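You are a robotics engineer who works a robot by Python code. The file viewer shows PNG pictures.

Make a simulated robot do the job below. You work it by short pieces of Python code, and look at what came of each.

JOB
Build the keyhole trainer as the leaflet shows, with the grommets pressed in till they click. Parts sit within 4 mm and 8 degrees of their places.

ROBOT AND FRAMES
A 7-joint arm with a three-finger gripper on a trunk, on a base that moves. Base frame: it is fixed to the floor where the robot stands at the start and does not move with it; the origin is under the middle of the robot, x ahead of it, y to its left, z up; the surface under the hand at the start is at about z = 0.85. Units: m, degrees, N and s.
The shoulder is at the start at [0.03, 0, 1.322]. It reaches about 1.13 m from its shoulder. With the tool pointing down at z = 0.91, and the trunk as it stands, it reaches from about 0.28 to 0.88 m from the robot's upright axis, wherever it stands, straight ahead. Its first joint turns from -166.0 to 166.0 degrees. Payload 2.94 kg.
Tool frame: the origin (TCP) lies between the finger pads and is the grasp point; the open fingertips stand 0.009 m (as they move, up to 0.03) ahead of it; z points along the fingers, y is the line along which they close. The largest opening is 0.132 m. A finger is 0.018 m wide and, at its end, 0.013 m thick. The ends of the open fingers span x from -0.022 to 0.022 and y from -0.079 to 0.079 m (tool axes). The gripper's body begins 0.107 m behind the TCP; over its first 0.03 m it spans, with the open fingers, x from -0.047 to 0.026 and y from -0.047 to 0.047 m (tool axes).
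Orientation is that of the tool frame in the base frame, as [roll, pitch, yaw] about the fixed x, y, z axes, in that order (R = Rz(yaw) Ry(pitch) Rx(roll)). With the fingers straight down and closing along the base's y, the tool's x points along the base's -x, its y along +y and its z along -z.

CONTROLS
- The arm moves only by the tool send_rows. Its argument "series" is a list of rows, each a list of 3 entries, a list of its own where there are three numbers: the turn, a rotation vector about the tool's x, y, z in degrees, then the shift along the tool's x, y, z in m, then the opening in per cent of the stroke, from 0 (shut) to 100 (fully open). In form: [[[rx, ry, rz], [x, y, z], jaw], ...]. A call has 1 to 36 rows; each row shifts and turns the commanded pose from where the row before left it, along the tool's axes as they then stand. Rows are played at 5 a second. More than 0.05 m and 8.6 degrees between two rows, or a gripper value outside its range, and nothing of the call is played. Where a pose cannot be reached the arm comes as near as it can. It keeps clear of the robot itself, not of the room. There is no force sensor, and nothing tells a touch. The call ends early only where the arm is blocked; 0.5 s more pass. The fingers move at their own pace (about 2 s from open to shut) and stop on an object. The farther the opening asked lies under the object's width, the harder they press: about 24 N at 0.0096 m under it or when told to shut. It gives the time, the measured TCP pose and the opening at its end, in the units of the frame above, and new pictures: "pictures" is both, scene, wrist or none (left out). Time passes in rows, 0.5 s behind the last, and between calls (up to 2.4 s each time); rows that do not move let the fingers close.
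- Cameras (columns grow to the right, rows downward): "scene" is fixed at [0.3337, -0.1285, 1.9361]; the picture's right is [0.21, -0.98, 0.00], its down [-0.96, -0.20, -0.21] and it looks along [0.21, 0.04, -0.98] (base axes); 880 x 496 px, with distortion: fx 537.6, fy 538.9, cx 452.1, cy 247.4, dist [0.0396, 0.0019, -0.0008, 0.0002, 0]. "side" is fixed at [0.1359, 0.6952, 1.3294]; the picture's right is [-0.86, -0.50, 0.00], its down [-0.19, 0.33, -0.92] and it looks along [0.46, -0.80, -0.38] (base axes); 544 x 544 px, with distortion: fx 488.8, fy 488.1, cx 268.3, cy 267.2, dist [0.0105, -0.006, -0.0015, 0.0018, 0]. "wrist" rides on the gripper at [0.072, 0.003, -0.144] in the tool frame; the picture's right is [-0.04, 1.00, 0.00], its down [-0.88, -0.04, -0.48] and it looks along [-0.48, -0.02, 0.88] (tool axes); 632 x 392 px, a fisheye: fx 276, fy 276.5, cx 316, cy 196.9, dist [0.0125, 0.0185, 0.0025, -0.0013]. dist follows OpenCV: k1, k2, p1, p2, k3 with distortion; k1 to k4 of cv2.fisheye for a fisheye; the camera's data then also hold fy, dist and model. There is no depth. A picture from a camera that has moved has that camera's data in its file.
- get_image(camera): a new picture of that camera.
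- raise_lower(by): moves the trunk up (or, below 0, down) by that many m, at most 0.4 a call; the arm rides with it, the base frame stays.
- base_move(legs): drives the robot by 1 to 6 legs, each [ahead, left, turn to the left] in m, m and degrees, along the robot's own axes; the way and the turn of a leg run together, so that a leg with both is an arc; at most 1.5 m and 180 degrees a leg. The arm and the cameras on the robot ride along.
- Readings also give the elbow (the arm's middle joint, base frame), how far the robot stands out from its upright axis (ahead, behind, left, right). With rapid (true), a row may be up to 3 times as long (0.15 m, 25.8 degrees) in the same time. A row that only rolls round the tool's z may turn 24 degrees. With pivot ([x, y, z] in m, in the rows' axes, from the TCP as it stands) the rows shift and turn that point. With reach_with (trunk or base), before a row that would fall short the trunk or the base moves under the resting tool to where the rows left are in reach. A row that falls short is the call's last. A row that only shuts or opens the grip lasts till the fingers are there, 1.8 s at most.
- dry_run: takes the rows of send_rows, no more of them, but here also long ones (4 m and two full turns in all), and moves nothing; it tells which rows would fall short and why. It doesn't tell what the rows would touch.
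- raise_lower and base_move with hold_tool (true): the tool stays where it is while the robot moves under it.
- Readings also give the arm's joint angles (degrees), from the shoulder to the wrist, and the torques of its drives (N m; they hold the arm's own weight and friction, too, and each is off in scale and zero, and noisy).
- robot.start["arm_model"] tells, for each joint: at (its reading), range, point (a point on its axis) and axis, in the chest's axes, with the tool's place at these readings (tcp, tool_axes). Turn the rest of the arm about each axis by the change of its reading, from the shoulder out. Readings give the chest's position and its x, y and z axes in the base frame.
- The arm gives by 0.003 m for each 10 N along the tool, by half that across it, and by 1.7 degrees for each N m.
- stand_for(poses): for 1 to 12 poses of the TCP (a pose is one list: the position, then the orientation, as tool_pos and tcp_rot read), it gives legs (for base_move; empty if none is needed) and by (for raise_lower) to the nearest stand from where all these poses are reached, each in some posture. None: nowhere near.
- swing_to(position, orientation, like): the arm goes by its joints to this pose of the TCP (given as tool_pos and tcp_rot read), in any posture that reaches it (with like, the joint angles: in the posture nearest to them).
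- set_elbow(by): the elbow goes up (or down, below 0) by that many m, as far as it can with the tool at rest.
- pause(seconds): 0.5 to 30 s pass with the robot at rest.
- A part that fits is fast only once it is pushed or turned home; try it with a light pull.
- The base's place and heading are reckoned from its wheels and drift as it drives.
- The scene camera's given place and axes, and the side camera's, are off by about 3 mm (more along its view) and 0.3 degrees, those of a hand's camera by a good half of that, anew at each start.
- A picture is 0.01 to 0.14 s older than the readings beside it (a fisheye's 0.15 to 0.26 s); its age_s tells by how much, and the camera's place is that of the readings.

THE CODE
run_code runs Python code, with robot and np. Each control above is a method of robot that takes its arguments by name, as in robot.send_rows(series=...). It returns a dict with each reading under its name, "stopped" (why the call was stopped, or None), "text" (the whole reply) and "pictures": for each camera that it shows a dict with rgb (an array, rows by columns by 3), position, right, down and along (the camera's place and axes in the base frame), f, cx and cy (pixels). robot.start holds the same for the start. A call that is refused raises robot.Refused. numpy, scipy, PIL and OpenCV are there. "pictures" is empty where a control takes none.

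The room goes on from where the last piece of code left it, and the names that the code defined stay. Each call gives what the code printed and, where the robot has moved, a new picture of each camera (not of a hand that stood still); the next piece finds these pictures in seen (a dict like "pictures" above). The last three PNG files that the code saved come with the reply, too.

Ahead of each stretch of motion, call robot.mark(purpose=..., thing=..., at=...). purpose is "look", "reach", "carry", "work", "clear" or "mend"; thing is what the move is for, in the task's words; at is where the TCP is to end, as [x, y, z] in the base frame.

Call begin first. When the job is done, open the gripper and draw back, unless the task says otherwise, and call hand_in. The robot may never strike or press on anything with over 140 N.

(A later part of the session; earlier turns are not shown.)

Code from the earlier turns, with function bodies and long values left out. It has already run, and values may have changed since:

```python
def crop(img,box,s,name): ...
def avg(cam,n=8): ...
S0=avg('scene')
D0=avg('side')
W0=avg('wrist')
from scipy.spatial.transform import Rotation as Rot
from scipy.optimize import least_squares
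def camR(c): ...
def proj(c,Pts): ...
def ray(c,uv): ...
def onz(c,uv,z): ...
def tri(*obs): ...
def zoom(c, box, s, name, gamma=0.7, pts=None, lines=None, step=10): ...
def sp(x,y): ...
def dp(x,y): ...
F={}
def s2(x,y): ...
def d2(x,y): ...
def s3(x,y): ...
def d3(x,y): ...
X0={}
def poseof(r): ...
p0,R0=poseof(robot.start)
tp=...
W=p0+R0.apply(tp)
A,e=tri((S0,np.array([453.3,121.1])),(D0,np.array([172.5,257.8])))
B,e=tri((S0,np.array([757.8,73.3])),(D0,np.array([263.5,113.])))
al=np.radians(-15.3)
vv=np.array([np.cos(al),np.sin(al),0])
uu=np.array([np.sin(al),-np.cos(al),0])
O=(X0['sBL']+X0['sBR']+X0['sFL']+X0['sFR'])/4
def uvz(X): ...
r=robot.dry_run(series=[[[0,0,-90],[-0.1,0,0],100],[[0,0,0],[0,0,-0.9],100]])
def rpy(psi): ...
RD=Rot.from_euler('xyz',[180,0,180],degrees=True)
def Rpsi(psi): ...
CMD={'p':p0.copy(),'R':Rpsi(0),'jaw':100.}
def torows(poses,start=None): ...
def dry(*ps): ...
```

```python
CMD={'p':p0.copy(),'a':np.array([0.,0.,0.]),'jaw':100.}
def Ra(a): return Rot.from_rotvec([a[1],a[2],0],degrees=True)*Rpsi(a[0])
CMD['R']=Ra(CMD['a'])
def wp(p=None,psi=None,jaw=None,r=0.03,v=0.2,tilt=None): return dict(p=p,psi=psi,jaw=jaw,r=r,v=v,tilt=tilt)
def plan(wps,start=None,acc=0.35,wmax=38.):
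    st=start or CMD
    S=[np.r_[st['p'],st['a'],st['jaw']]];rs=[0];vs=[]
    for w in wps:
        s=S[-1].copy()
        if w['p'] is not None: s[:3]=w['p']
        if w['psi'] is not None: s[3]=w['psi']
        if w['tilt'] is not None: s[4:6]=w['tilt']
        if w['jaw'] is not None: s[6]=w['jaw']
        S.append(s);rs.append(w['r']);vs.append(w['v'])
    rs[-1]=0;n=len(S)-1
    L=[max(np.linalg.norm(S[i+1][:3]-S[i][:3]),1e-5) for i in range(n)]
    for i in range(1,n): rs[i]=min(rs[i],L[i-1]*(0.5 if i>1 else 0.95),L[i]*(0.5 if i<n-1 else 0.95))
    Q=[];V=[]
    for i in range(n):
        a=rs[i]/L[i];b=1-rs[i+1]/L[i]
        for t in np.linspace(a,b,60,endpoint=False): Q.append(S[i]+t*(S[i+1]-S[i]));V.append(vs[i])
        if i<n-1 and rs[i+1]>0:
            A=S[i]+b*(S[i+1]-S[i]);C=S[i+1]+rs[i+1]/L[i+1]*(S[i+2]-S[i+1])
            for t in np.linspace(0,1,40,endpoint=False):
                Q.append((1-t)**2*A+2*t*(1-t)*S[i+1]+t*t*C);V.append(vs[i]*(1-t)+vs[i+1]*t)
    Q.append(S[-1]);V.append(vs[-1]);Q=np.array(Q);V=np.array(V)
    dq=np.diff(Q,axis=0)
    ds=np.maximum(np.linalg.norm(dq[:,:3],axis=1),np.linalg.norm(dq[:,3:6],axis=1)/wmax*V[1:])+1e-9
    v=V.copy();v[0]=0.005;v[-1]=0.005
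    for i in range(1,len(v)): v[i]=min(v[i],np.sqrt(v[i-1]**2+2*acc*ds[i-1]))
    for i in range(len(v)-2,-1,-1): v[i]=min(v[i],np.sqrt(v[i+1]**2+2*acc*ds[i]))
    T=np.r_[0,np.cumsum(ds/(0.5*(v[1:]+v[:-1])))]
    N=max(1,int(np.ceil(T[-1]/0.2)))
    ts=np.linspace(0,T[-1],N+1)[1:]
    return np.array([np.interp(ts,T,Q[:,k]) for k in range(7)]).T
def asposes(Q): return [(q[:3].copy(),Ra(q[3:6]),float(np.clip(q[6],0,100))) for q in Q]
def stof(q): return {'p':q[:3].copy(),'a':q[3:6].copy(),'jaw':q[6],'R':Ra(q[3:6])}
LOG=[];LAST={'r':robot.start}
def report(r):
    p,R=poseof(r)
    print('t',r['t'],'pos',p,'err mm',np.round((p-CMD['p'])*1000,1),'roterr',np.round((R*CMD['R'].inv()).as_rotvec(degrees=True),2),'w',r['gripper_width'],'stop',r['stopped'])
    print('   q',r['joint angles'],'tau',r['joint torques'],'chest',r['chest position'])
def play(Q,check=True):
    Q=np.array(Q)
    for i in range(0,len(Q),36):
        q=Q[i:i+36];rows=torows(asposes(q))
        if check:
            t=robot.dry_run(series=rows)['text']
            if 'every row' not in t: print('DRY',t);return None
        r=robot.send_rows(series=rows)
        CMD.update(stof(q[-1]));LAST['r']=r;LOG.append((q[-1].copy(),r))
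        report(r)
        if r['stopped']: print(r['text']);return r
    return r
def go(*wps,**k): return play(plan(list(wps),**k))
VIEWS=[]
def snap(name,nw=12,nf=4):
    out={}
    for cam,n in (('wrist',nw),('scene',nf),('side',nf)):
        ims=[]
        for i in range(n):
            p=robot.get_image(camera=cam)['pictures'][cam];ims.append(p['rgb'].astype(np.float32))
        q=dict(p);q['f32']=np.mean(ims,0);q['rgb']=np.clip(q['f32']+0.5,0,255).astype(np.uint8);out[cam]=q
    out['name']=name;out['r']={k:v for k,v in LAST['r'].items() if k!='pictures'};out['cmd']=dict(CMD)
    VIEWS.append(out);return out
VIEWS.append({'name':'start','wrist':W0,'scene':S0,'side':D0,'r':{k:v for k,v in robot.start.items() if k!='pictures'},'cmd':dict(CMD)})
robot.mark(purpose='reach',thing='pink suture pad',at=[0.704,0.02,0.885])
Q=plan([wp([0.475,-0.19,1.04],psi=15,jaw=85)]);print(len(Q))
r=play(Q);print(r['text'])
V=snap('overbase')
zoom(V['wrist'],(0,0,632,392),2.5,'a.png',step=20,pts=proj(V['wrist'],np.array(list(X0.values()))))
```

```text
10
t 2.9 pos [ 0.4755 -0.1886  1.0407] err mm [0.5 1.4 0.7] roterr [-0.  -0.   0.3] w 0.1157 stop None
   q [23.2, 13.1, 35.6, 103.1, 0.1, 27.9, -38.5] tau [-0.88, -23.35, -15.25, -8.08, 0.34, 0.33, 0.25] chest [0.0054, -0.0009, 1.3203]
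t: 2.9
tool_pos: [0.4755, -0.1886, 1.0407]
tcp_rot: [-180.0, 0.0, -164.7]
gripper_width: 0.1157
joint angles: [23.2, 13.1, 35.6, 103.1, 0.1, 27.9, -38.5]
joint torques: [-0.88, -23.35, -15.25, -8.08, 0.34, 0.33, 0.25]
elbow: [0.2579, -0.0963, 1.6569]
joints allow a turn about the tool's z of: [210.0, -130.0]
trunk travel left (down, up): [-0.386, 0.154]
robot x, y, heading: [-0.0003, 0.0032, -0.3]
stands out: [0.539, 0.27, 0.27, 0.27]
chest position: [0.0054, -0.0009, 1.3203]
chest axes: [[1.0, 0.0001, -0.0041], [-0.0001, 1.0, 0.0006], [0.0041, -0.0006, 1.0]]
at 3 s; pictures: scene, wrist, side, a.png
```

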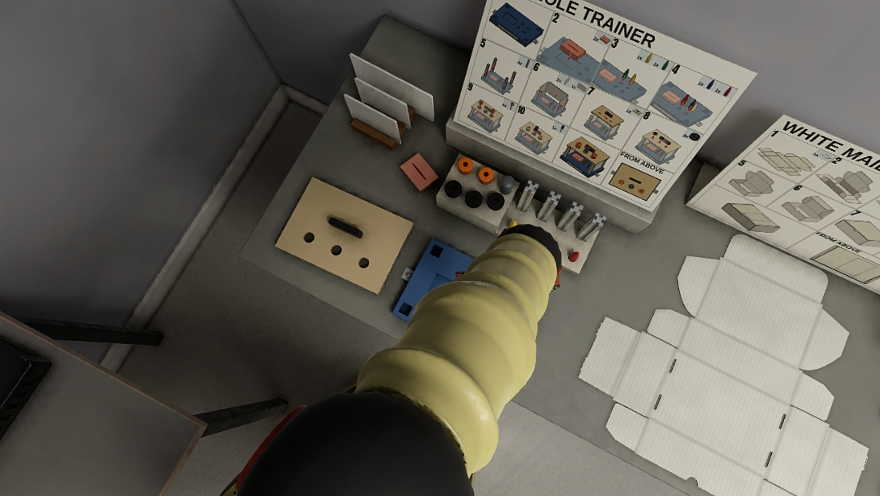

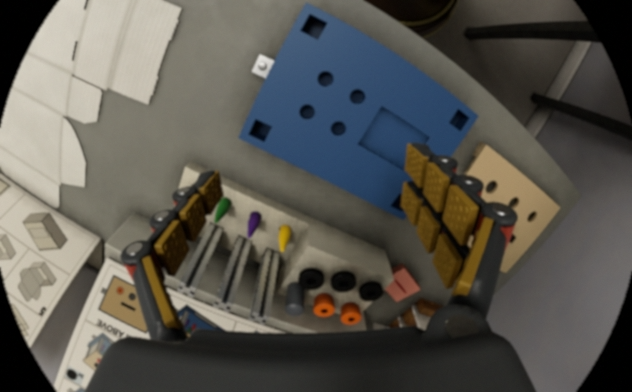

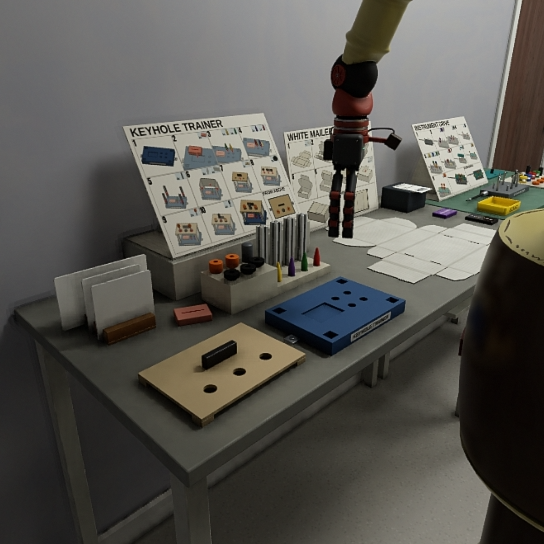

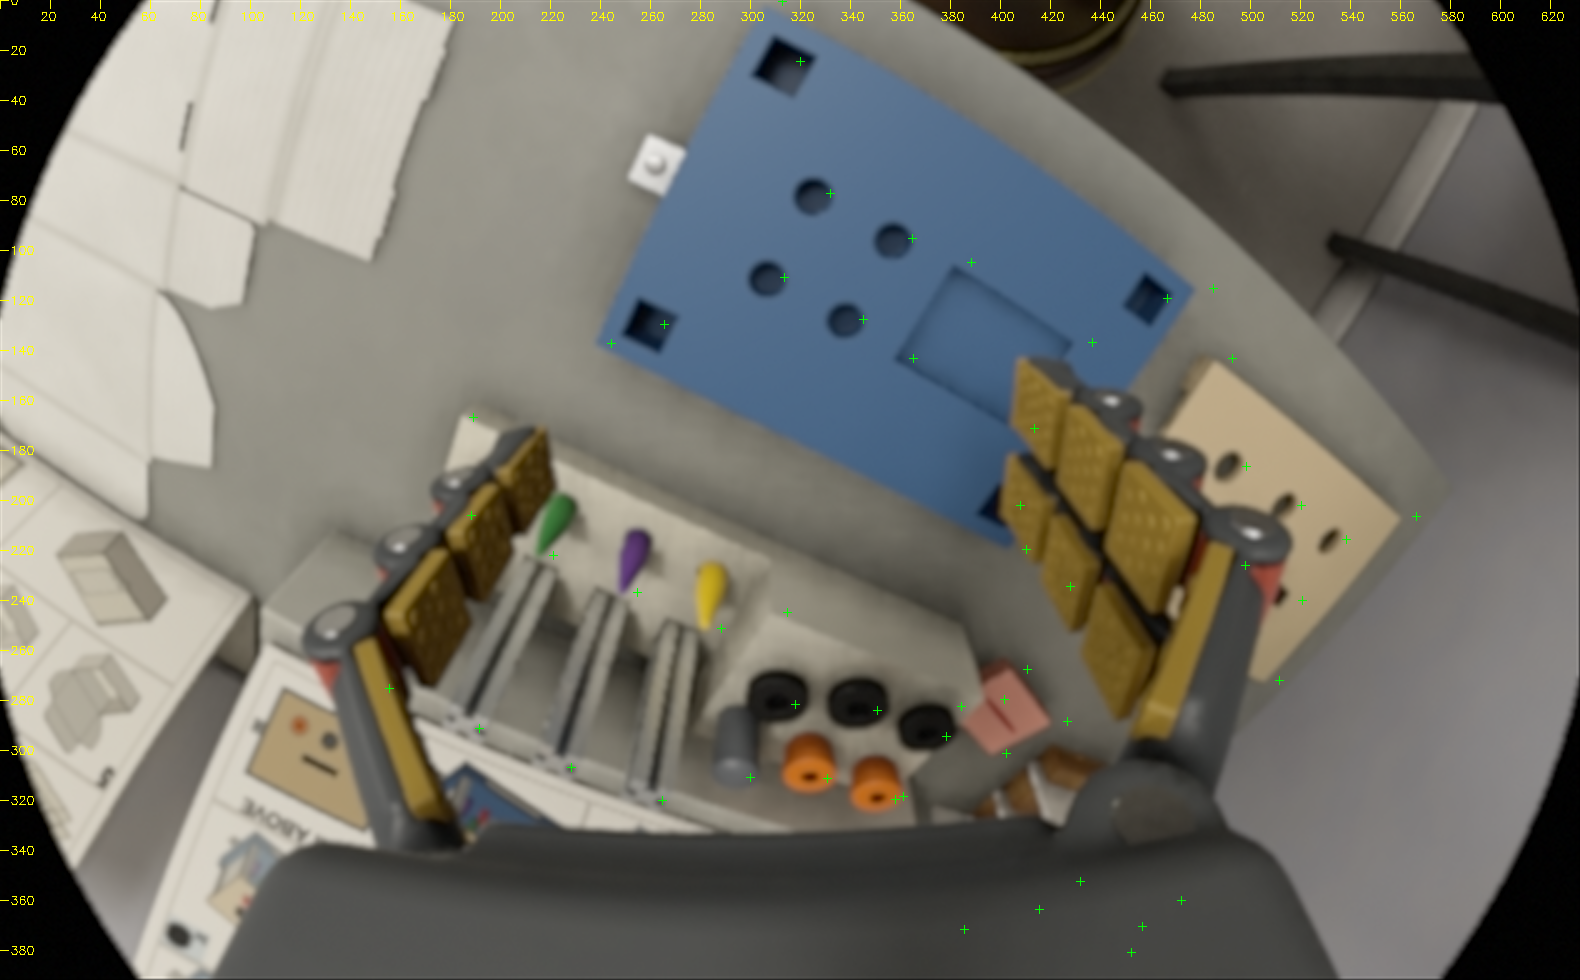

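```python
from scipy.ndimage import map_coordinates, gaussian_filter
# camera corrections
CAL={'scene':np.zeros(6),'side':np.zeros(6),'wrist':np.zeros(6)}
def corr(c,d):
    q=dict(c);R=camR(c)
    q['position']=np.array(c['position'])+d[:3]@R
    R2=Rot.from_rotvec(d[3:]).as_matrix().T@R
    q['right'],q['down'],q['along']=R2;return q
def wcorr(c,d,tp):
    q=dict(c);R=camR(c);M=Rot.from_rotvec(d[3:]).as_matrix()
    q['position']=tp+M@(np.array(c['position'])-tp)+d[:3]
    q['right'],q['down'],q['along']=R@M.T;return q
def cam(V,name,cal=None,dv=None):
    cal=cal or CAL
    c=corr(V[name],cal[name])
    if name=='wrist':
        d=V.get('dv',np.zeros(6)) if dv is None else dv
        c=wcorr(c,d,np.array(V['r']['tool_pos']))
    return c
def circ(C,r,n=40,a0=0,a1=360):
    t=np.radians(np.linspace(a0,a1,n,endpoint=(a1-a0<360)));return np.array(C)+r*np.c_[np.cos(t),np.sin(t),0*t]
def axes(al):
    a=np.radians(al);return np.array([np.sin(a),-np.cos(a),0]),np.array([np.cos(a),np.sin(a),0])
def rect(C,al,a,b):
    u,v=axes(al);C=np.array(C)
    return np.array([C-u*a/2-v*b/2,C+u*a/2-v*b/2,C+u*a/2+v*b/2,C-u*a/2+v*b/2,C-u*a/2-v*b/2])
def dense(Pl,n=12):
    return np.vstack([np.linspace(Pl[i],Pl[i+1],n,endpoint=False) for i in range(len(Pl)-1)]+[Pl[-1:]])
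def samp_circ(C,r,n=36):
    t=np.linspace(0,2*np.pi,n,endpoint=False)
    return circ(C,r,n),np.c_[-np.sin(t),np.cos(t),0*t]
def samp_poly(Pl,n=9,m=0.2):
    P=[];T=[]
    for i in range(len(Pl)-1):
        d=Pl[i+1]-Pl[i]
        for t in np.linspace(m,1-m,n): P.append(Pl[i]+t*d);T.append(d/np.linalg.norm(d))
    return np.array(P),np.array(T)
def lum(c,ch=None):
    im=c['f32']
    return im.mean(2) if ch is None else im@np.array(ch,np.float32)
def edges(img,uv,nr,rng,pol):
    s=np.arange(-rng-0.5,rng+0.51,0.1)
    xs=uv[:,0,None]+nr[:,0,None]*s;ys=uv[:,1,None]+nr[:,1,None]*s
    pr=map_coordinates(img,[ys,xs],order=3,mode='nearest')
    g=(pr[:,10:]-pr[:,:-10]);s2=s[5:-5]
    g=np.abs(g) if pol==0 else g*pol
    i=g.argmax(1);ok=(i>0)&(i<len(s2)-1)
    return s2[i],g.max(1),ok
def fitshape(c,P,T,C,pol=1,ch=None,rng=3,shift=(0,0),keep=None):
    img=lum(c,ch)
    uv=proj(c,P);tn=proj(c,P+T*1e-4)-uv;tn/=np.linalg.norm(tn,axis=1)[:,None]
    nr=np.c_[tn[:,1],-tn[:,0]];c0=proj(c,C)[0];nr*=np.sign(((uv-c0)*nr).sum(1))[:,None]
    x=np.array([shift[0],shift[1],0.])
    for rg in (rng,min(rng,2),1.2):
        A=np.c_[nr,np.ones(len(nr))]
        s,g,ok=edges(img,uv+nr*(A@x)[:,None],nr,rg,pol)
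        ok&=g>0.25*np.median(g)
        if keep is not None: ok&=keep
        if ok.sum()<6: return None
        y=A@x+s
        x=least_squares(lambda x:(A@x-y)[ok],x,loss='soft_l1',f_scale=0.2).x
    res=(A@x-y)[ok]
    return dict(uv=c0+x[:2],d=x[:2],grow=x[2],rms=np.sqrt(np.mean(res**2)),n=ok.mean(),pts=(uv+nr*y[:,None])[ok])
PT={k:v.copy() for k,v in X0.items()}
ALP=-15.25
def shape(k):
    C=PT[k]
    if k[0]=='s' and len(k)==3: return samp_poly(rect(C,ALP,0.0215,0.0215))
    if k in('hBL','hBR','hFL','hFR'): return samp_circ(C,0.0088)
    if k.startswith('lh'): return samp_circ(C,0.0108)
    if k in('t1','t2'): return samp_circ(C,0.0048)
OBS={}  # (view idx,cam,key)->(uv,sigma)
def meas(vi,cn,keys,guess=None,rng=3,sig=0.15,show=None):
    V=VIEWS[vi];c=cam(V,cn)
    for k in keys:
        P,T=shape(k);sh=(0,0)
        if guess and k in guess: sh=np.array(guess[k])-proj(c,PT[k])[0]
        f=fitshape(c,P,T,PT[k],shift=sh,rng=rng)
        if f is None: print(k,'fail');continue
        good=f['rms']<0.35 and f['n']>0.7
        print(vi,cn,k,np.round(f['uv'],2),'d',np.round(f['d'],2),'grow %.2f rms %.2f n %.2f'%(f['grow'],f['rms'],f['n']),'' if good else 'BAD')
        if good: OBS[(vi,cn,k)]=(f['uv'],sig)
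for k,(a,b) in F.items():
    OBS[(0,'scene',k)]=(a,0.5);OBS[(0,'side',k)]=(b,0.5)
KH=['sBL','sBR','sFL','sFR','hBL','hBR','hFL','hFR','lh1','lh2','lh3','t1','t2']
meas(0,'scene',KH,{k:F[k][0] for k in KH},rng=1.5)
meas(0,'side',KH[:-2],{k:F[k][1] for k in KH},rng=1.5)
g={'sFR':(784,66),'sBR':(650,325),'sFL':(1148,299),'hFR':(813,197),'hFL':(893,241),'hBR':(767,279),'hBL':(845,320),'lh3':(1228,466),'lh1':(1329,540),'t2':(809,776),'t1':(877,797)}
g={k:np.array(v)/2.5 for k,v in g.items()}
meas(1,'wrist',list(g),g,rng=2)
g={'sFR':(694,215),'sFL':(1067,353),'lh3':(1154,483),'lh2':(1220,501),'lh1':(1280,518)}
g={k:np.array(v)/4.5+[300,100] for k,v in g.items()}
meas(0,'wrist',list(g),g,rng=2,sig=0.25)
```

```text
0 scene sBL [436.   250.71] d [0.09 1.12] grow -0.11 rms 0.10 n 1.00 
0 scene sBR [526.31 296.45] d [0.11 1.49] grow -0.09 rms 0.07 n 1.00 
0 scene sFL [405.15 308.78] d [0.06 1.57] grow -0.11 rms 0.11 n 1.00 
0 scene sFR [497.15 356.78] d [-0.    1.83] grow -0.09 rms 0.09 n 1.00 
0 scene hBL [480.84 298.25] d [0.15 1.7 ] grow -0.29 rms 0.17 n 1.00 
0 scene hBR [499.01 307.53] d [0.06 1.69] grow -0.28 rms 0.15 n 1.00 
0 scene hFL [471.08 317.4 ] d [0.11 1.63] grow -0.26 rms 0.11 n 1.00 
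0 scene hFR [489.65 326.93] d [0.06 1.69] grow -0.31 rms 0.18 n 1.00 
0 scene lh1 [308.67 237.02] d [0.27 0.92] grow -0.11 rms 0.21 n 1.00 
0 scene lh2 [336.04 249.83] d [0.37 1.2 ] grow -0.18 rms 0.16 n 1.00 
0 scene lh3 [363.48 262.43] d [0.35 1.23] grow -0.20 rms 0.16 n 1.00 
0 scene t1 [465.03 163.84] d [0.12 0.9 ] grow -0.06 rms 0.09 n 1.00 
0 scene t2 [485.82 173.8 ] d [0.26 0.84] grow -0.07 rms 0.14 n 1.00 
0 side sBL [278.75 310.15] d [-1.29 -0.27] grow -0.11 rms 0.17 n 1.00 
0 side sBR [341.35 281.01] d [-1.39 -0.21] grow -0.09 rms 0.14 n 0.94 
0 side sFL [330.23 334.24] d [-1.69 -0.34] grow -0.16 rms 0.15 n 1.00 
0 side sFR [391.71 299.57] d [-1.86 -0.01] grow -0.16 rms 0.18 n 0.97 
0 side hBL [334.96 297.98] d [-1.41 -0.3 ] grow -0.34 rms 0.13 n 1.00 
0 side hBR [346.57 292.15] d [-1.59 -0.22] grow -0.36 rms 0.16 n 1.00 
0 side hFL [351.34 304.65] d [-1.72 -0.25] grow -0.46 rms 0.16 n 1.00 
0 side hFR [363.18 298.49] d [-1.61 -0.27] grow -0.34 rms 0.17 n 1.00 
0 side lh1 [209.68 388.3 ] d [-1.41 -0.31] grow -0.20 rms 0.20 n 1.00 
0 side lh2 [238.84 371.28] d [-1.51 -0.45] grow -0.24 rms 0.18 n 1.00 
0 side lh3 [265.07 356.  ] d [-1.58 -0.29] grow -0.15 rms 0.10 n 1.00 
1 wrist sFR [313.38  26.55] d [-6.81  2.  ] grow -0.72 rms 0.22 n 0.89 
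1 wrist sBR [259.71 130.14] d [-6.06  0.55] grow -0.79 rms 0.21 n 0.92 
1 wrist sFL [459.01 119.81] d [-7.66  0.69] grow -0.70 rms 0.17 n 0.81 
1 wrist hFR [325.5   80.13] d [-6.53  2.85] grow -1.18 rms 0.66 n 0.67 BAD
1 wrist hFL [357.09  96.8 ] d [-7.55  1.46] grow -0.98 rms 0.49 n 0.42 BAD
1 wrist hBR [306.76 112.  ] d [-7.    1.05] grow -1.29 rms 0.59 n 0.50 BAD
1 wrist hBL [338.12 129.13] d [-7.2   1.51] grow -1.10 rms 0.54 n 0.47 BAD
1 wrist lh3 [491.19 185.94] d [-7.37 -0.47] grow -1.00 rms 0.54 n 0.50 BAD
1 wrist lh1 [531.54 216.55] d [-6.96  0.85] grow -1.16 rms 0.45 n 0.56 BAD
1 wrist t2 [324.85 309.81] d [-5.94 -1.33] grow -1.16 rms 0.54 n 0.58 BAD
1 wrist t1 [351.43 318.75] d [-6.45 -0.71] grow -1.25 rms 0.62 n 0.61 BAD
0 wrist sFR [454.05 148.13] d [-5.02  0.08] grow -0.59 rms 0.11 n 0.83 
0 wrist sFL [537.07 178.64] d [-4.76  0.31] grow -0.53 rms 0.12 n 0.75 
0 wrist lh3 [556.31 207.28] d [-4.92 -0.07] grow -0.91 rms 0.48 n 0.67 BAD
0 wrist lh2 [570.99 211.66] d [-4.84  0.46] grow -0.73 rms 0.44 n 0.64 BAD
0 wrist lh1 [584.16 215.08] d [-4.6   0.31] grow -0.58 rms 0.41 n 0.67 BAD
at 3 s; pictures: none, as the robot has not moved
```

```python
ims=[robot.get_image(camera='wrist')['pictures']['wrist']['rgb'].astype(float) for i in range(6)]
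print([round(i.mean(),2) for i in ims]);print([round(np.std(i-ims[0]),2) for i in ims])
V=VIEWS[1]
zoom(V['wrist'],(240,10,400,150),8,'a.png')
print(np.round(lum(V['wrist'])[96,342:372],1))
print(np.round(lum(V['wrist'])[82:112,357],1))
print(np.round(ims[0].mean(2)[96,342:372],1))
```

```text
[np.float64(84.93), np.float64(82.0), np.float64(82.47), np.float64(89.4), np.float64(83.14), np.float64(82.17)]
[np.float64(0.0), np.float64(1.95), np.float64(1.74), np.float64(2.69), np.float64(1.47), np.float64(1.87)]
[79.1 79.  79.4 79.  78.7 78.3 72.5 58.7 40.3 26.9 23.3 24.4 26.1 27.8 29.1 30.  30.5 30.8 31.3 30.8 29.3 28.6 41.  58.9 71.8 76.8 77.  77.  76.8 76.6]
[79.3 79.3 79.4 79.1 78.9 75.9 65.1 46.1 24.3 11.  11.9 18.  24.1 28.  30.  30.9 31.5 32.4 33.8 35.8 40.9 52.7 65.9 73.8 76.2 77.  76.6 76.4 76.  76.4]
[80.  79.7 80.  78.7 80.3 79.3 72.3 59.  41.  26.  23.3 25.  26.3 28.7 29.3 30.  30.3 31.3 31.7 31.7 27.3 28.7 41.  59.  72.7 77.3 78.3 77.7 77.  76.7]
at 3 s; pictures: a.png
```

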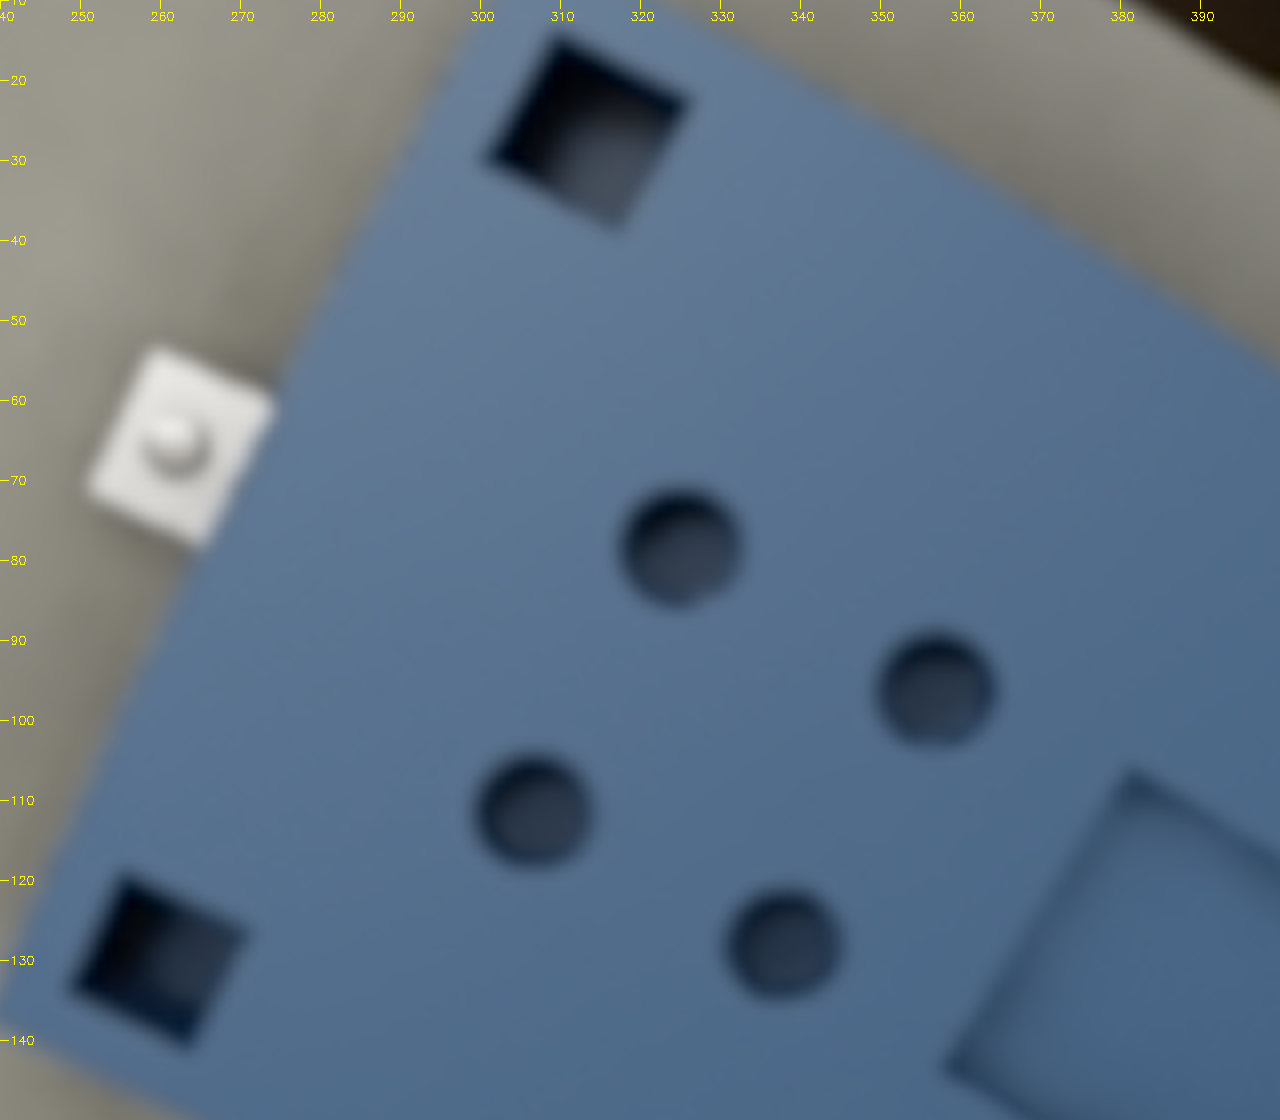

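```python
def lin(c):
    if 'lin' not in c: c['lin']=(255*(np.clip(c['f32'],0,255)/255)**2.2).astype(np.float32)
    return c['lin']
def lum(c,ch=None):
    im=lin(c)
    return im.mean(2) if ch is None else im@np.array(ch,np.float32)
def fitshape(c,P,T,C,pol=1,ch=None,rng=3,shift=(0,0),keep=None,grow=True):
    img=lum(c,ch)
    uv=proj(c,P);tn=proj(c,P+T*1e-4)-uv;tn/=np.linalg.norm(tn,axis=1)[:,None]
    nr=np.c_[tn[:,1],-tn[:,0]];c0=proj(c,C)[0];nr*=np.sign(((uv-c0)*nr).sum(1))[:,None]
    x=np.array([shift[0],shift[1],0.])
    for rg in (rng,min(rng,2),1.2):
        A=np.c_[nr,np.ones(len(nr))]
        base=uv+x[:2]+nr*x[2]
        s,g,ok=edges(img,base,nr,rg,pol)
        ok&=g>0.25*np.median(g)
        if keep is not None: ok&=keep
        if ok.sum()<6: return None
        y=A@x+s
        x=least_squares(lambda x:np.r_[(A@x-y)[ok],x[2]*(0.01 if grow else 10)],x,loss='soft_l1',f_scale=0.2).x
    res=(A@x-y)[ok]
    return dict(uv=c0+x[:2],d=x[:2],grow=x[2],rms=np.sqrt(np.mean(res**2)),n=ok.mean(),pts=(base+nr*s[:,None])[ok])
for V in VIEWS:
    for cn in('wrist','scene','side'): lin(V[cn])
meas(0,'scene',KH,{k:F[k][0] for k in KH},rng=1.5)
meas(0,'side',KH[:-2],{k:F[k][1] for k in KH},rng=1.5)
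g={'sFR':(784,66),'sBR':(650,325),'sFL':(1148,299),'hFR':(813,197),'hFL':(893,241),'hBR':(767,279),'hBL':(845,320),'lh3':(1228,466),'lh1':(1329,540),'t2':(809,776),'t1':(877,797)}
g={k:np.array(v)/2.5 for k,v in g.items()}
meas(1,'wrist',list(g),g,rng=2)
g={'sFR':(694,215),'sFL':(1067,353),'lh3':(1154,483),'lh2':(1220,501),'lh1':(1280,518)}
g={k:np.array(v)/4.5+[300,100] for k,v in g.items()}
meas(0,'wrist',list(g),g,rng=2,sig=0.25)
PLATE={'sBL':(-1,1,0),'sBR':(1,1,0),'sFL':(-1,-1,0),'sFR':(1,-1,0)}
def bundle(verbose=True,sp=0.0004,sr=0.08):
    global ALP
    keys=sorted({k for (_,_,k) in OBS});vis=sorted({v for (v,c,_) in OBS if c=='wrist'})
    groups={}
    for (v,c,k),(uv,s) in OBS.items(): groups.setdefault((v,c),[]).append((keys.index(k),uv[0],uv[1],s))
    groups={g:np.array(a) for g,a in groups.items()}
    x0=np.r_[CAL['scene'],CAL['side'],CAL['wrist'],np.concatenate([VIEWS[v].get('dv',np.zeros(6)) for v in vis]),np.concatenate([PT[k] for k in keys])]
    nv=len(vis);d=np.radians
    pri=np.r_[[0.003,0.003,0.005],[d(0.3)]*3,[0.003,0.003,0.005],[d(0.3)]*3,[0.0018,0.0018,0.003],[d(0.18)]*3,np.tile([sp]*3+[d(sr)]*3,nv)]
    flat=[[keys.index(k) for k in g if k in keys] for g in FLAT]
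    def f(x):
        cal={'scene':x[:6],'side':x[6:12],'wrist':x[12:18]};X=x[18+6*nv:].reshape(-1,3);out=[x[:18+6*nv]/pri]
        for (v,c),a in groups.items():
            dv=x[18+6*vis.index(v):24+6*vis.index(v)] if c=='wrist' else None
            e=(proj(cam(VIEWS[v],c,cal,dv),X[a[:,0].astype(int)])-a[:,1:3])/a[:,3:4]
            out.append(e.ravel())
        for g in flat:
            if len(g)>1: out.append((X[g,2]-X[g,2].mean())/0.0001)
        return np.concatenate(out)
    sol=least_squares(f,x0,x_scale=0.001,loss='soft_l1',f_scale=2.0)
    x=sol.x
    CAL.update(scene=x[:6],side=x[6:12],wrist=x[12:18])
    for i,v in enumerate(vis): VIEWS[v]['dv']=x[18+6*i:24+6*i]
    X=x[18+6*nv:].reshape(-1,3)
    for k,p in zip(keys,X): PT[k]=p.copy()
    sd=np.sqrt(np.diag(np.linalg.pinv(sol.jac.T@sol.jac)))
    du=(PT['sBR']+PT['sFR']-PT['sBL']-PT['sFL']);dv_=(PT['sBR']-PT['sFR']+PT['sBL']-PT['sFL'])
    ALP=0.7*(np.degrees(np.arctan2(du[1],du[0]))+90)+0.3*np.degrees(np.arctan2(dv_[1],dv_[0]))
    if verbose:
        for i,n in enumerate(['scene','side','wrist']): print(n,np.round(CAL[n][:3]*1000,2),np.round(np.degrees(CAL[n][3:]),2),'sd',np.round(sd[6*i:6*i+3]*1000,2))
        for v in vis: print(' view',v,np.round(VIEWS[v]['dv'][:3]*1000,2),np.round(np.degrees(VIEWS[v]['dv'][3:]),2))
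        for (v,c),a in groups.items():
            e=proj(cam(VIEWS[v],c),X[a[:,0].astype(int)])-a[:,1:3];m=a[:,3]<0.3
            if m.any(): print(' ',v,c,len(a),'rms px %.2f'%np.sqrt((e[m]**2).mean()),end=';')
        print('\nALP',ALP,'span',np.linalg.norm(du)/2,np.linalg.norm(dv_)/2)
        for k in('sBL','sFR','t1'):
            if k in keys: j=18+6*nv+3*keys.index(k);print(k,PT[k],'sd mm',np.round(sd[j:j+3]*1000,2))
FLAT=[['sBL','sBR','sFL','sFR','hBL','hBR','hFL','hFR','cBL','cBR','cFL','cFR','rBL','rBR','rFL','rFR'],['lh1','lh2','lh3','lBL','lBR','lFL','lFR'],['t1','t2'],['p1','p2','p3','p4'],['padA','padB','padC','padD'],['g1','g2','g3'],['w1L','w1R','w2L','w2R','w3L','w3R'],['Ytip','Ptip','Gtip','Rtip']]
bundle()
```

```text
0 scene sBL [435.97 250.68] d [0.06 1.09] grow 0.10 rms 0.12 n 1.00 
0 scene sBR [526.3  296.47] d [0.1  1.51] grow 0.11 rms 0.10 n 1.00 
0 scene sFL [405.17 308.8 ] d [0.08 1.58] grow 0.09 rms 0.12 n 1.00 
0 scene sFR [497.15 356.82] d [-0.    1.87] grow 0.06 rms 0.09 n 1.00 
0 scene hBL [480.86 298.22] d [0.17 1.67] grow 0.04 rms 0.10 n 1.00 
0 scene hBR [499.04 307.58] d [0.09 1.74] grow 0.06 rms 0.10 n 1.00 
0 scene hFL [471.1  317.36] d [0.13 1.59] grow 0.02 rms 0.12 n 1.00 
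0 scene hFR [489.68 326.99] d [0.09 1.76] grow 0.02 rms 0.11 n 1.00 
0 scene lh1 [308.7  237.04] d [0.3  0.94] grow 0.17 rms 0.14 n 1.00 
0 scene lh2 [335.97 249.85] d [0.31 1.21] grow 0.11 rms 0.17 n 1.00 
0 scene lh3 [363.42 262.45] d [0.29 1.26] grow 0.06 rms 0.18 n 1.00 
0 scene t1 [465.02 163.85] d [0.12 0.91] grow 0.18 rms 0.08 n 1.00 
0 scene t2 [485.81 173.86] d [0.25 0.89] grow 0.15 rms 0.08 n 1.00 
0 side sBL [278.71 310.15] d [-1.34 -0.27] grow 0.08 rms 0.09 n 1.00 
0 side sBR [341.29 281.  ] d [-1.45 -0.23] grow 0.05 rms 0.10 n 0.83 
0 side sFL [330.16 334.23] d [-1.76 -0.35] grow 0.06 rms 0.09 n 1.00 
0 side sFR [391.69 299.54] d [-1.88 -0.03] grow 0.03 rms 0.12 n 1.00 
0 side hBL [334.93 298.02] d [-1.44 -0.26] grow -0.02 rms 0.15 n 1.00 
0 side hBR [346.66 292.31] d [-1.51 -0.06] grow 0.05 rms 0.18 n 1.00 
0 side hFL [351.49 304.55] d [-1.57 -0.34] grow -0.04 rms 0.19 n 1.00 
0 side hFR [363.03 298.51] d [-1.76 -0.26] grow 0.04 rms 0.09 n 1.00 
0 side lh1 [209.69 388.32] d [-1.4  -0.29] grow 0.11 rms 0.18 n 1.00 
0 side lh2 [238.89 371.31] d [-1.46 -0.43] grow 0.07 rms 0.15 n 1.00 
0 side lh3 [265.05 356.02] d [-1.61 -0.27] grow 0.15 rms 0.11 n 1.00 
1 wrist sFR [313.33  26.26] d [-6.87  1.71] grow -0.13 rms 0.10 n 1.00 
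1 wrist sBR [259.46 130.11] d [-6.31  0.52] grow -0.17 rms 0.06 n 1.00 
1 wrist sFL [458.95 119.71] d [-7.72  0.6 ] grow -0.06 rms 0.07 n 1.00 
1 wrist hFR [325.    78.39] d [-7.02  1.11] grow -0.11 rms 0.12 n 1.00 
1 wrist hFL [356.94  96.24] d [-7.7   0.89] grow -0.12 rms 0.15 n 1.00 
1 wrist hBR [306.62 111.43] d [-7.13  0.48] grow -0.15 rms 0.09 n 1.00 
1 wrist hBL [337.88 128.08] d [-7.44  0.46] grow -0.10 rms 0.08 n 1.00 
1 wrist lh3 [491.18 186.7 ] d [-7.38  0.3 ] grow -0.03 rms 0.11 n 1.00 
1 wrist lh1 [531.58 216.22] d [-6.92  0.53] grow -0.05 rms 0.07 n 1.00 
1 wrist t2 [323.79 310.61] d [-7.   -0.53] grow 0.06 rms 0.05 n 1.00 
1 wrist t1 [350.85 318.94] d [-7.03 -0.52] grow 0.08 rms 0.10 n 1.00 
0 wrist sFR [454.09 148.01] d [-4.98 -0.04] grow -0.07 rms 0.11 n 1.00 
0 wrist sFL [537.1  178.52] d [-4.72  0.19] grow -0.02 rms 0.08 n 1.00 
0 wrist lh3 [556.4 207.4] d [-4.83  0.04] grow -0.12 rms 0.14 n 1.00 
0 wrist lh2 [571.06 211.45] d [-4.77  0.25] grow -0.13 rms 0.08 n 1.00 
0 wrist lh1 [584.12 215.12] d [-4.64  0.34] grow -0.04 rms 0.12 n 1.00 
scene [ 1.66 -2.54  5.59] [0.1  0.27 0.26] sd [2.49 2.66 2.98]
side [-0.03 -0.96 -2.36] [-0.07  0.12  0.14] sd [2.1  2.2  2.94]
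wrist [ 1.2  -0.04 -0.13] [-0.07  0.05  0.05] sd [1.72 1.54 2.26]
 view 0 [ 0.14 -0.15  0.04] [ 0.01 -0.04 -0.05]
 view 1 [-0.2   0.16 -0.04] [-0.01  0.02  0.04]
  0 scene 53 rms px 0.05;  0 side 53 rms px 0.06;  1 wrist 11 rms px 0.04;  0 wrist 5 rms px 0.07;
ALP -15.650788580641372 span 0.19997066724787935 0.13005725110180558
sBL [ 0.5488 -0.0572  0.8791] sd mm [2.1  1.8  2.49]
sFR [ 0.3696 -0.2147  0.8791] sd mm [1.87 1.76 2.49]
t1 [ 0.7163 -0.0816  0.9418] sd mm [2.46 1.94 2.5 ]
at 3 s; pictures: none, as the robot has not moved
```

```python
pc=np.mean([PT[k] for k in('padA','padB','padC','padD')],0)
dl=PT['padA']-PT['padB']+PT['padD']-PT['padC'];ds_=PT['padC']-PT['padB']+PT['padD']-PT['padA']
print(pc,np.linalg.norm(dl)/2,np.linalg.norm(ds_)/2,np.degrees(np.arctan2(dl[1],dl[0])),np.degrees(np.arctan2(ds_[1],ds_[0])))
robot.mark(purpose='reach',thing='pink suture pad',at=[pc[0],pc[1],0.882])
r=go(wp([pc[0]-0.012,pc[1]-0.005,1.01],psi=48,jaw=50,r=0.05),wp([pc[0],pc[1],0.945],psi=50.3,jaw=48))
V=snap('overpad')
c=cam(V,'wrist')
zoom(c,(0,0,632,392),2.5,'a.png',step=20,pts=proj(c,np.array(list(PT.values()))))
zoom(cam(V,'side'),(130,170,270,340),7,'b.png')
```

```text
[0.7095 0.0132 0.8659] 0.06954453215516522 0.0504096292157627 50.635084904834564 140.42071525857776
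t 7.1 pos [0.7099 0.0141 0.9471] err mm [0.4 0.9 2.1] roterr [-0.01  0.14  0.2 ] w 0.0635 stop None
   q [-1.2, 44.0, 27.1, 70.0, 0.0, 38.7, -49.4] tau [-1.74, -34.66, -18.64, -10.62, 0.2, 0.51, 0.25] chest [0.0074, 0.0014, 1.3207]
at 7 s; pictures: scene, wrist, side, a.png, b.png
```

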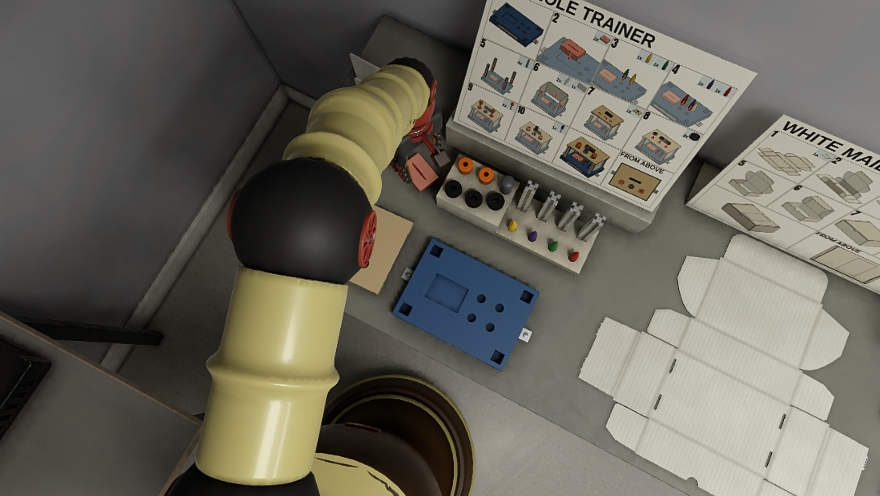

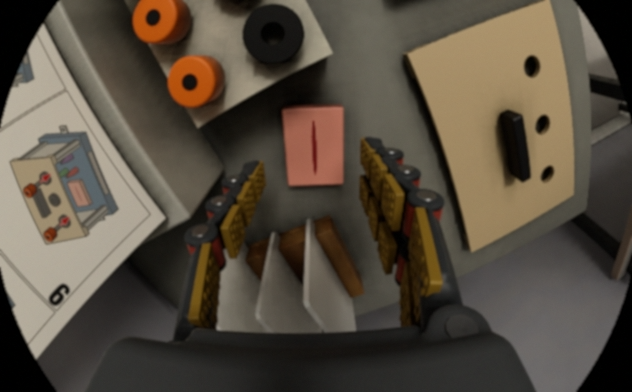

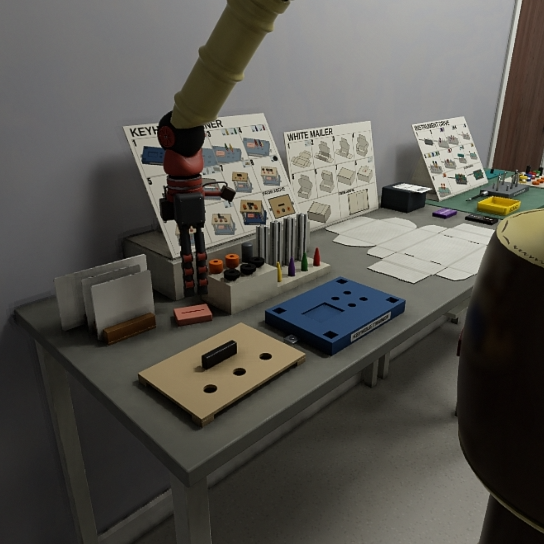

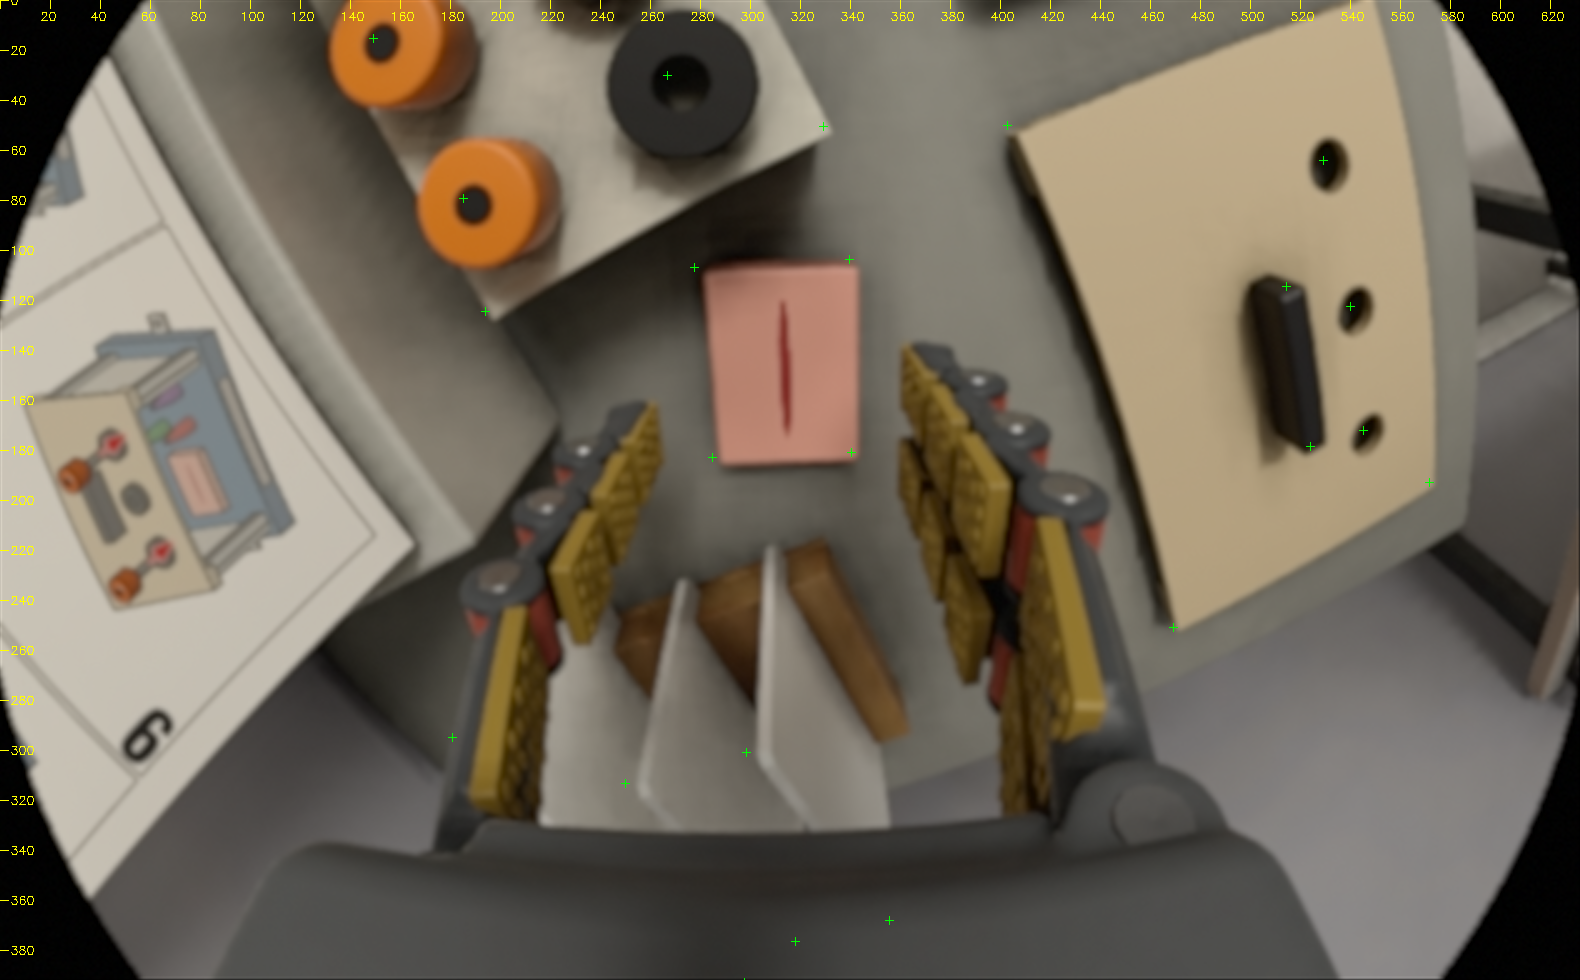

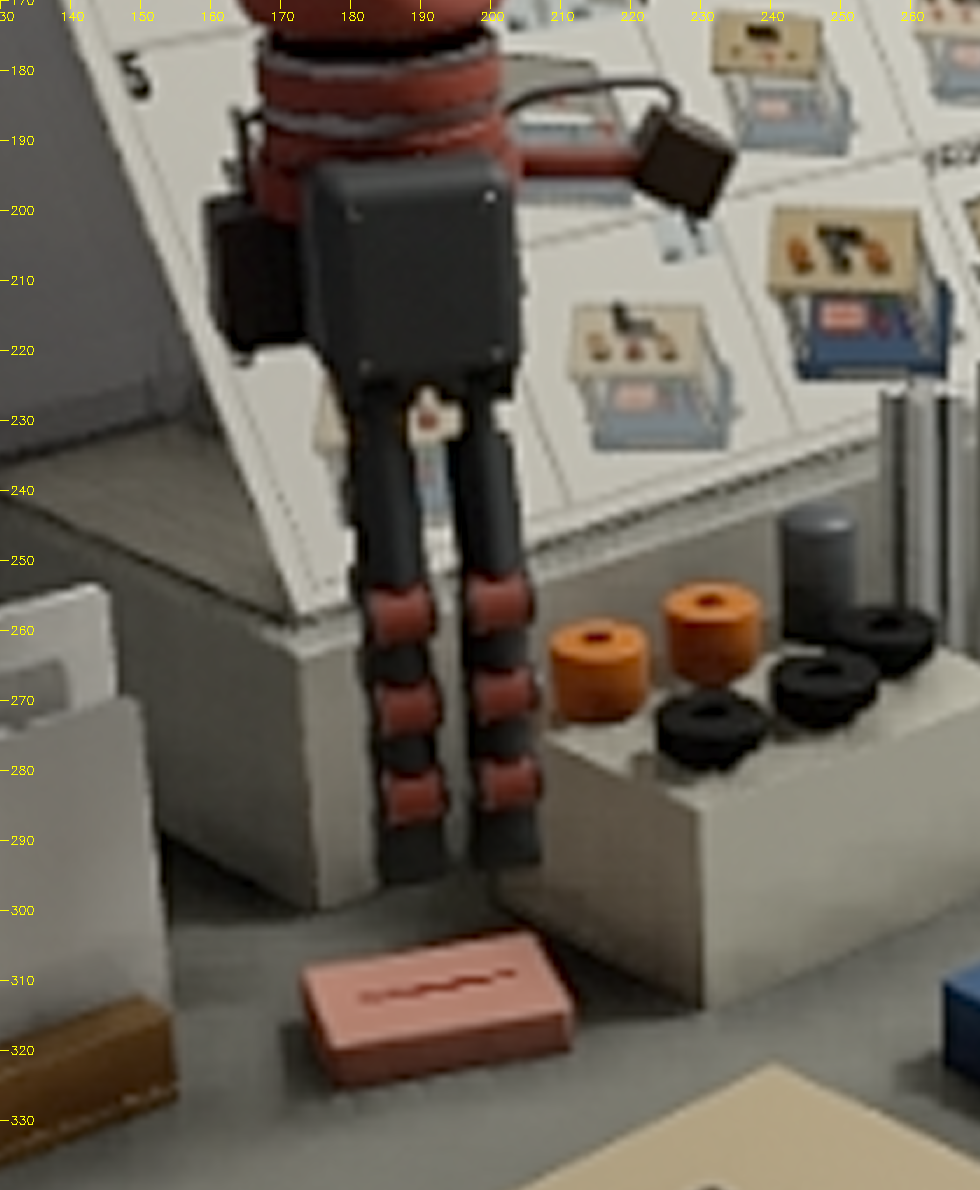

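```python
PT['pad']=pc.copy();PADA=-39.5
_shape0=shape
def shape(k):
    if k=='pad': return samp_poly(rect(PT['pad'],PADA,0.070,0.050),n=12,m=0.12)
    return _shape0(k)
def meas(vi,cn,keys,guess=None,rng=3,sig=0.15,pol=1,ch=None,quiet=False,tol=0.35):
    V=VIEWS[vi];lin(V[cn]);c=cam(V,cn)
    for k in keys:
        P,T=shape(k);sh=(0,0)
        if guess and k in guess: sh=np.array(guess[k])-proj(c,PT[k])[0]
        f=fitshape(c,P,T,PT[k],shift=sh,rng=rng,pol=pol,ch=ch)
        if f is None: print(k,'fail');continue
        good=f['rms']<tol and f['n']>0.8 and abs(f['grow'])<0.7
        if not quiet or not good: print(vi,cn,k,np.round(f['uv'],2),'d',np.round(f['d'],2),'grow %.2f rms %.2f n %.2f'%(f['grow'],f['rms'],f['n']),'' if good else 'BAD')
        if good: OBS[(vi,cn,k)]=(f['uv'],sig)
g={'t1':(474,205),'t2':(381,43),'lh3':(1329,165),'lh2':(1356,311),'lh1':(1368,434)}
g={k:np.array(v)/2.5 for k,v in g.items()}
meas(2,'wrist',list(g),g,rng=2)
meas(2,'wrist',['pad'],{'pad':(785/2.5,368/2.5)},pol=-1,sig=0.25)
meas(0,'scene',['pad'],pol=-1,rng=1.5,sig=0.2);meas(0,'side',['pad'],pol=-1,rng=1.5,sig=0.2)
bundle()
print(PT['pad'])
c=cam(V,'wrist')
zoom(c,(220,90,420,230),7,'a.png',lines=[proj(c,dense(rect(PT['pad'],PADA,0.070,0.050)))])
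```

```text
2 wrist t1 [189.18  81.91] d [3.81 2.72] grow 0.52 rms 0.11 n 1.00 
2 wrist t2 [152.53  17.11] d [3.43 1.8 ] grow 0.54 rms 0.12 n 1.00 
2 wrist lh3 [531.74  66.04] d [2.73 1.96] grow 0.12 rms 0.07 n 1.00 
2 wrist lh2 [542.33 124.27] d [2.32 1.92] grow 0.08 rms 0.08 n 1.00 
2 wrist lh1 [547.1  173.68] d [2.08 1.49] grow 0.04 rms 0.07 n 1.00 
2 wrist pad [313.82 147.43] d [3.3  2.35] grow -0.65 rms 0.20 n 1.00 
0 scene pad [418.79 171.33] d [-0.22 -0.14] grow -0.35 rms 0.09 n 1.00 
0 side pad [192.21 311.26] d [-0.29 -0.28] grow -0.33 rms 0.26 n 1.00 
scene [ 1.13 -1.6   4.69] [-0.01  0.19  0.2 ] sd [2.31 2.42 2.89]
side [ 2.86 -1.66 -3.88] [-0.1   0.09  0.08] sd [1.6  2.2  1.92]
wrist [ 2.44 -2.26 -2.12] [-0.09  0.1   0.01] sd [1.66 1.48 2.17]
 view 0 [ 0.18 -0.17  0.06] [ 0.02 -0.05 -0.04]
 view 1 [-0.27  0.55  0.17] [0.04 0.04 0.07]
 view 2 [ 0.09 -0.27 -0.26] [-0.03 -0.06 -0.03]
  0 scene 54 rms px 0.06;  0 side 54 rms px 0.06;  1 wrist 11 rms px 0.04;  0 wrist 5 rms px 0.08;  2 wrist 6 rms px 0.03;
ALP -15.575112889569455 span 0.19968183867620173 0.12980136420626845
sBL [ 0.5452 -0.056   0.8808] sd mm [1.49 1.37 2.5 ]
sFR [ 0.3665 -0.2135  0.8808] sd mm [1.33 1.54 2.5 ]
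t1 [ 0.7129 -0.08    0.9429] sd mm [1.87 1.56 2.48]
[0.7056 0.0148 0.868 ]
at 7 s; pictures: a.png
```

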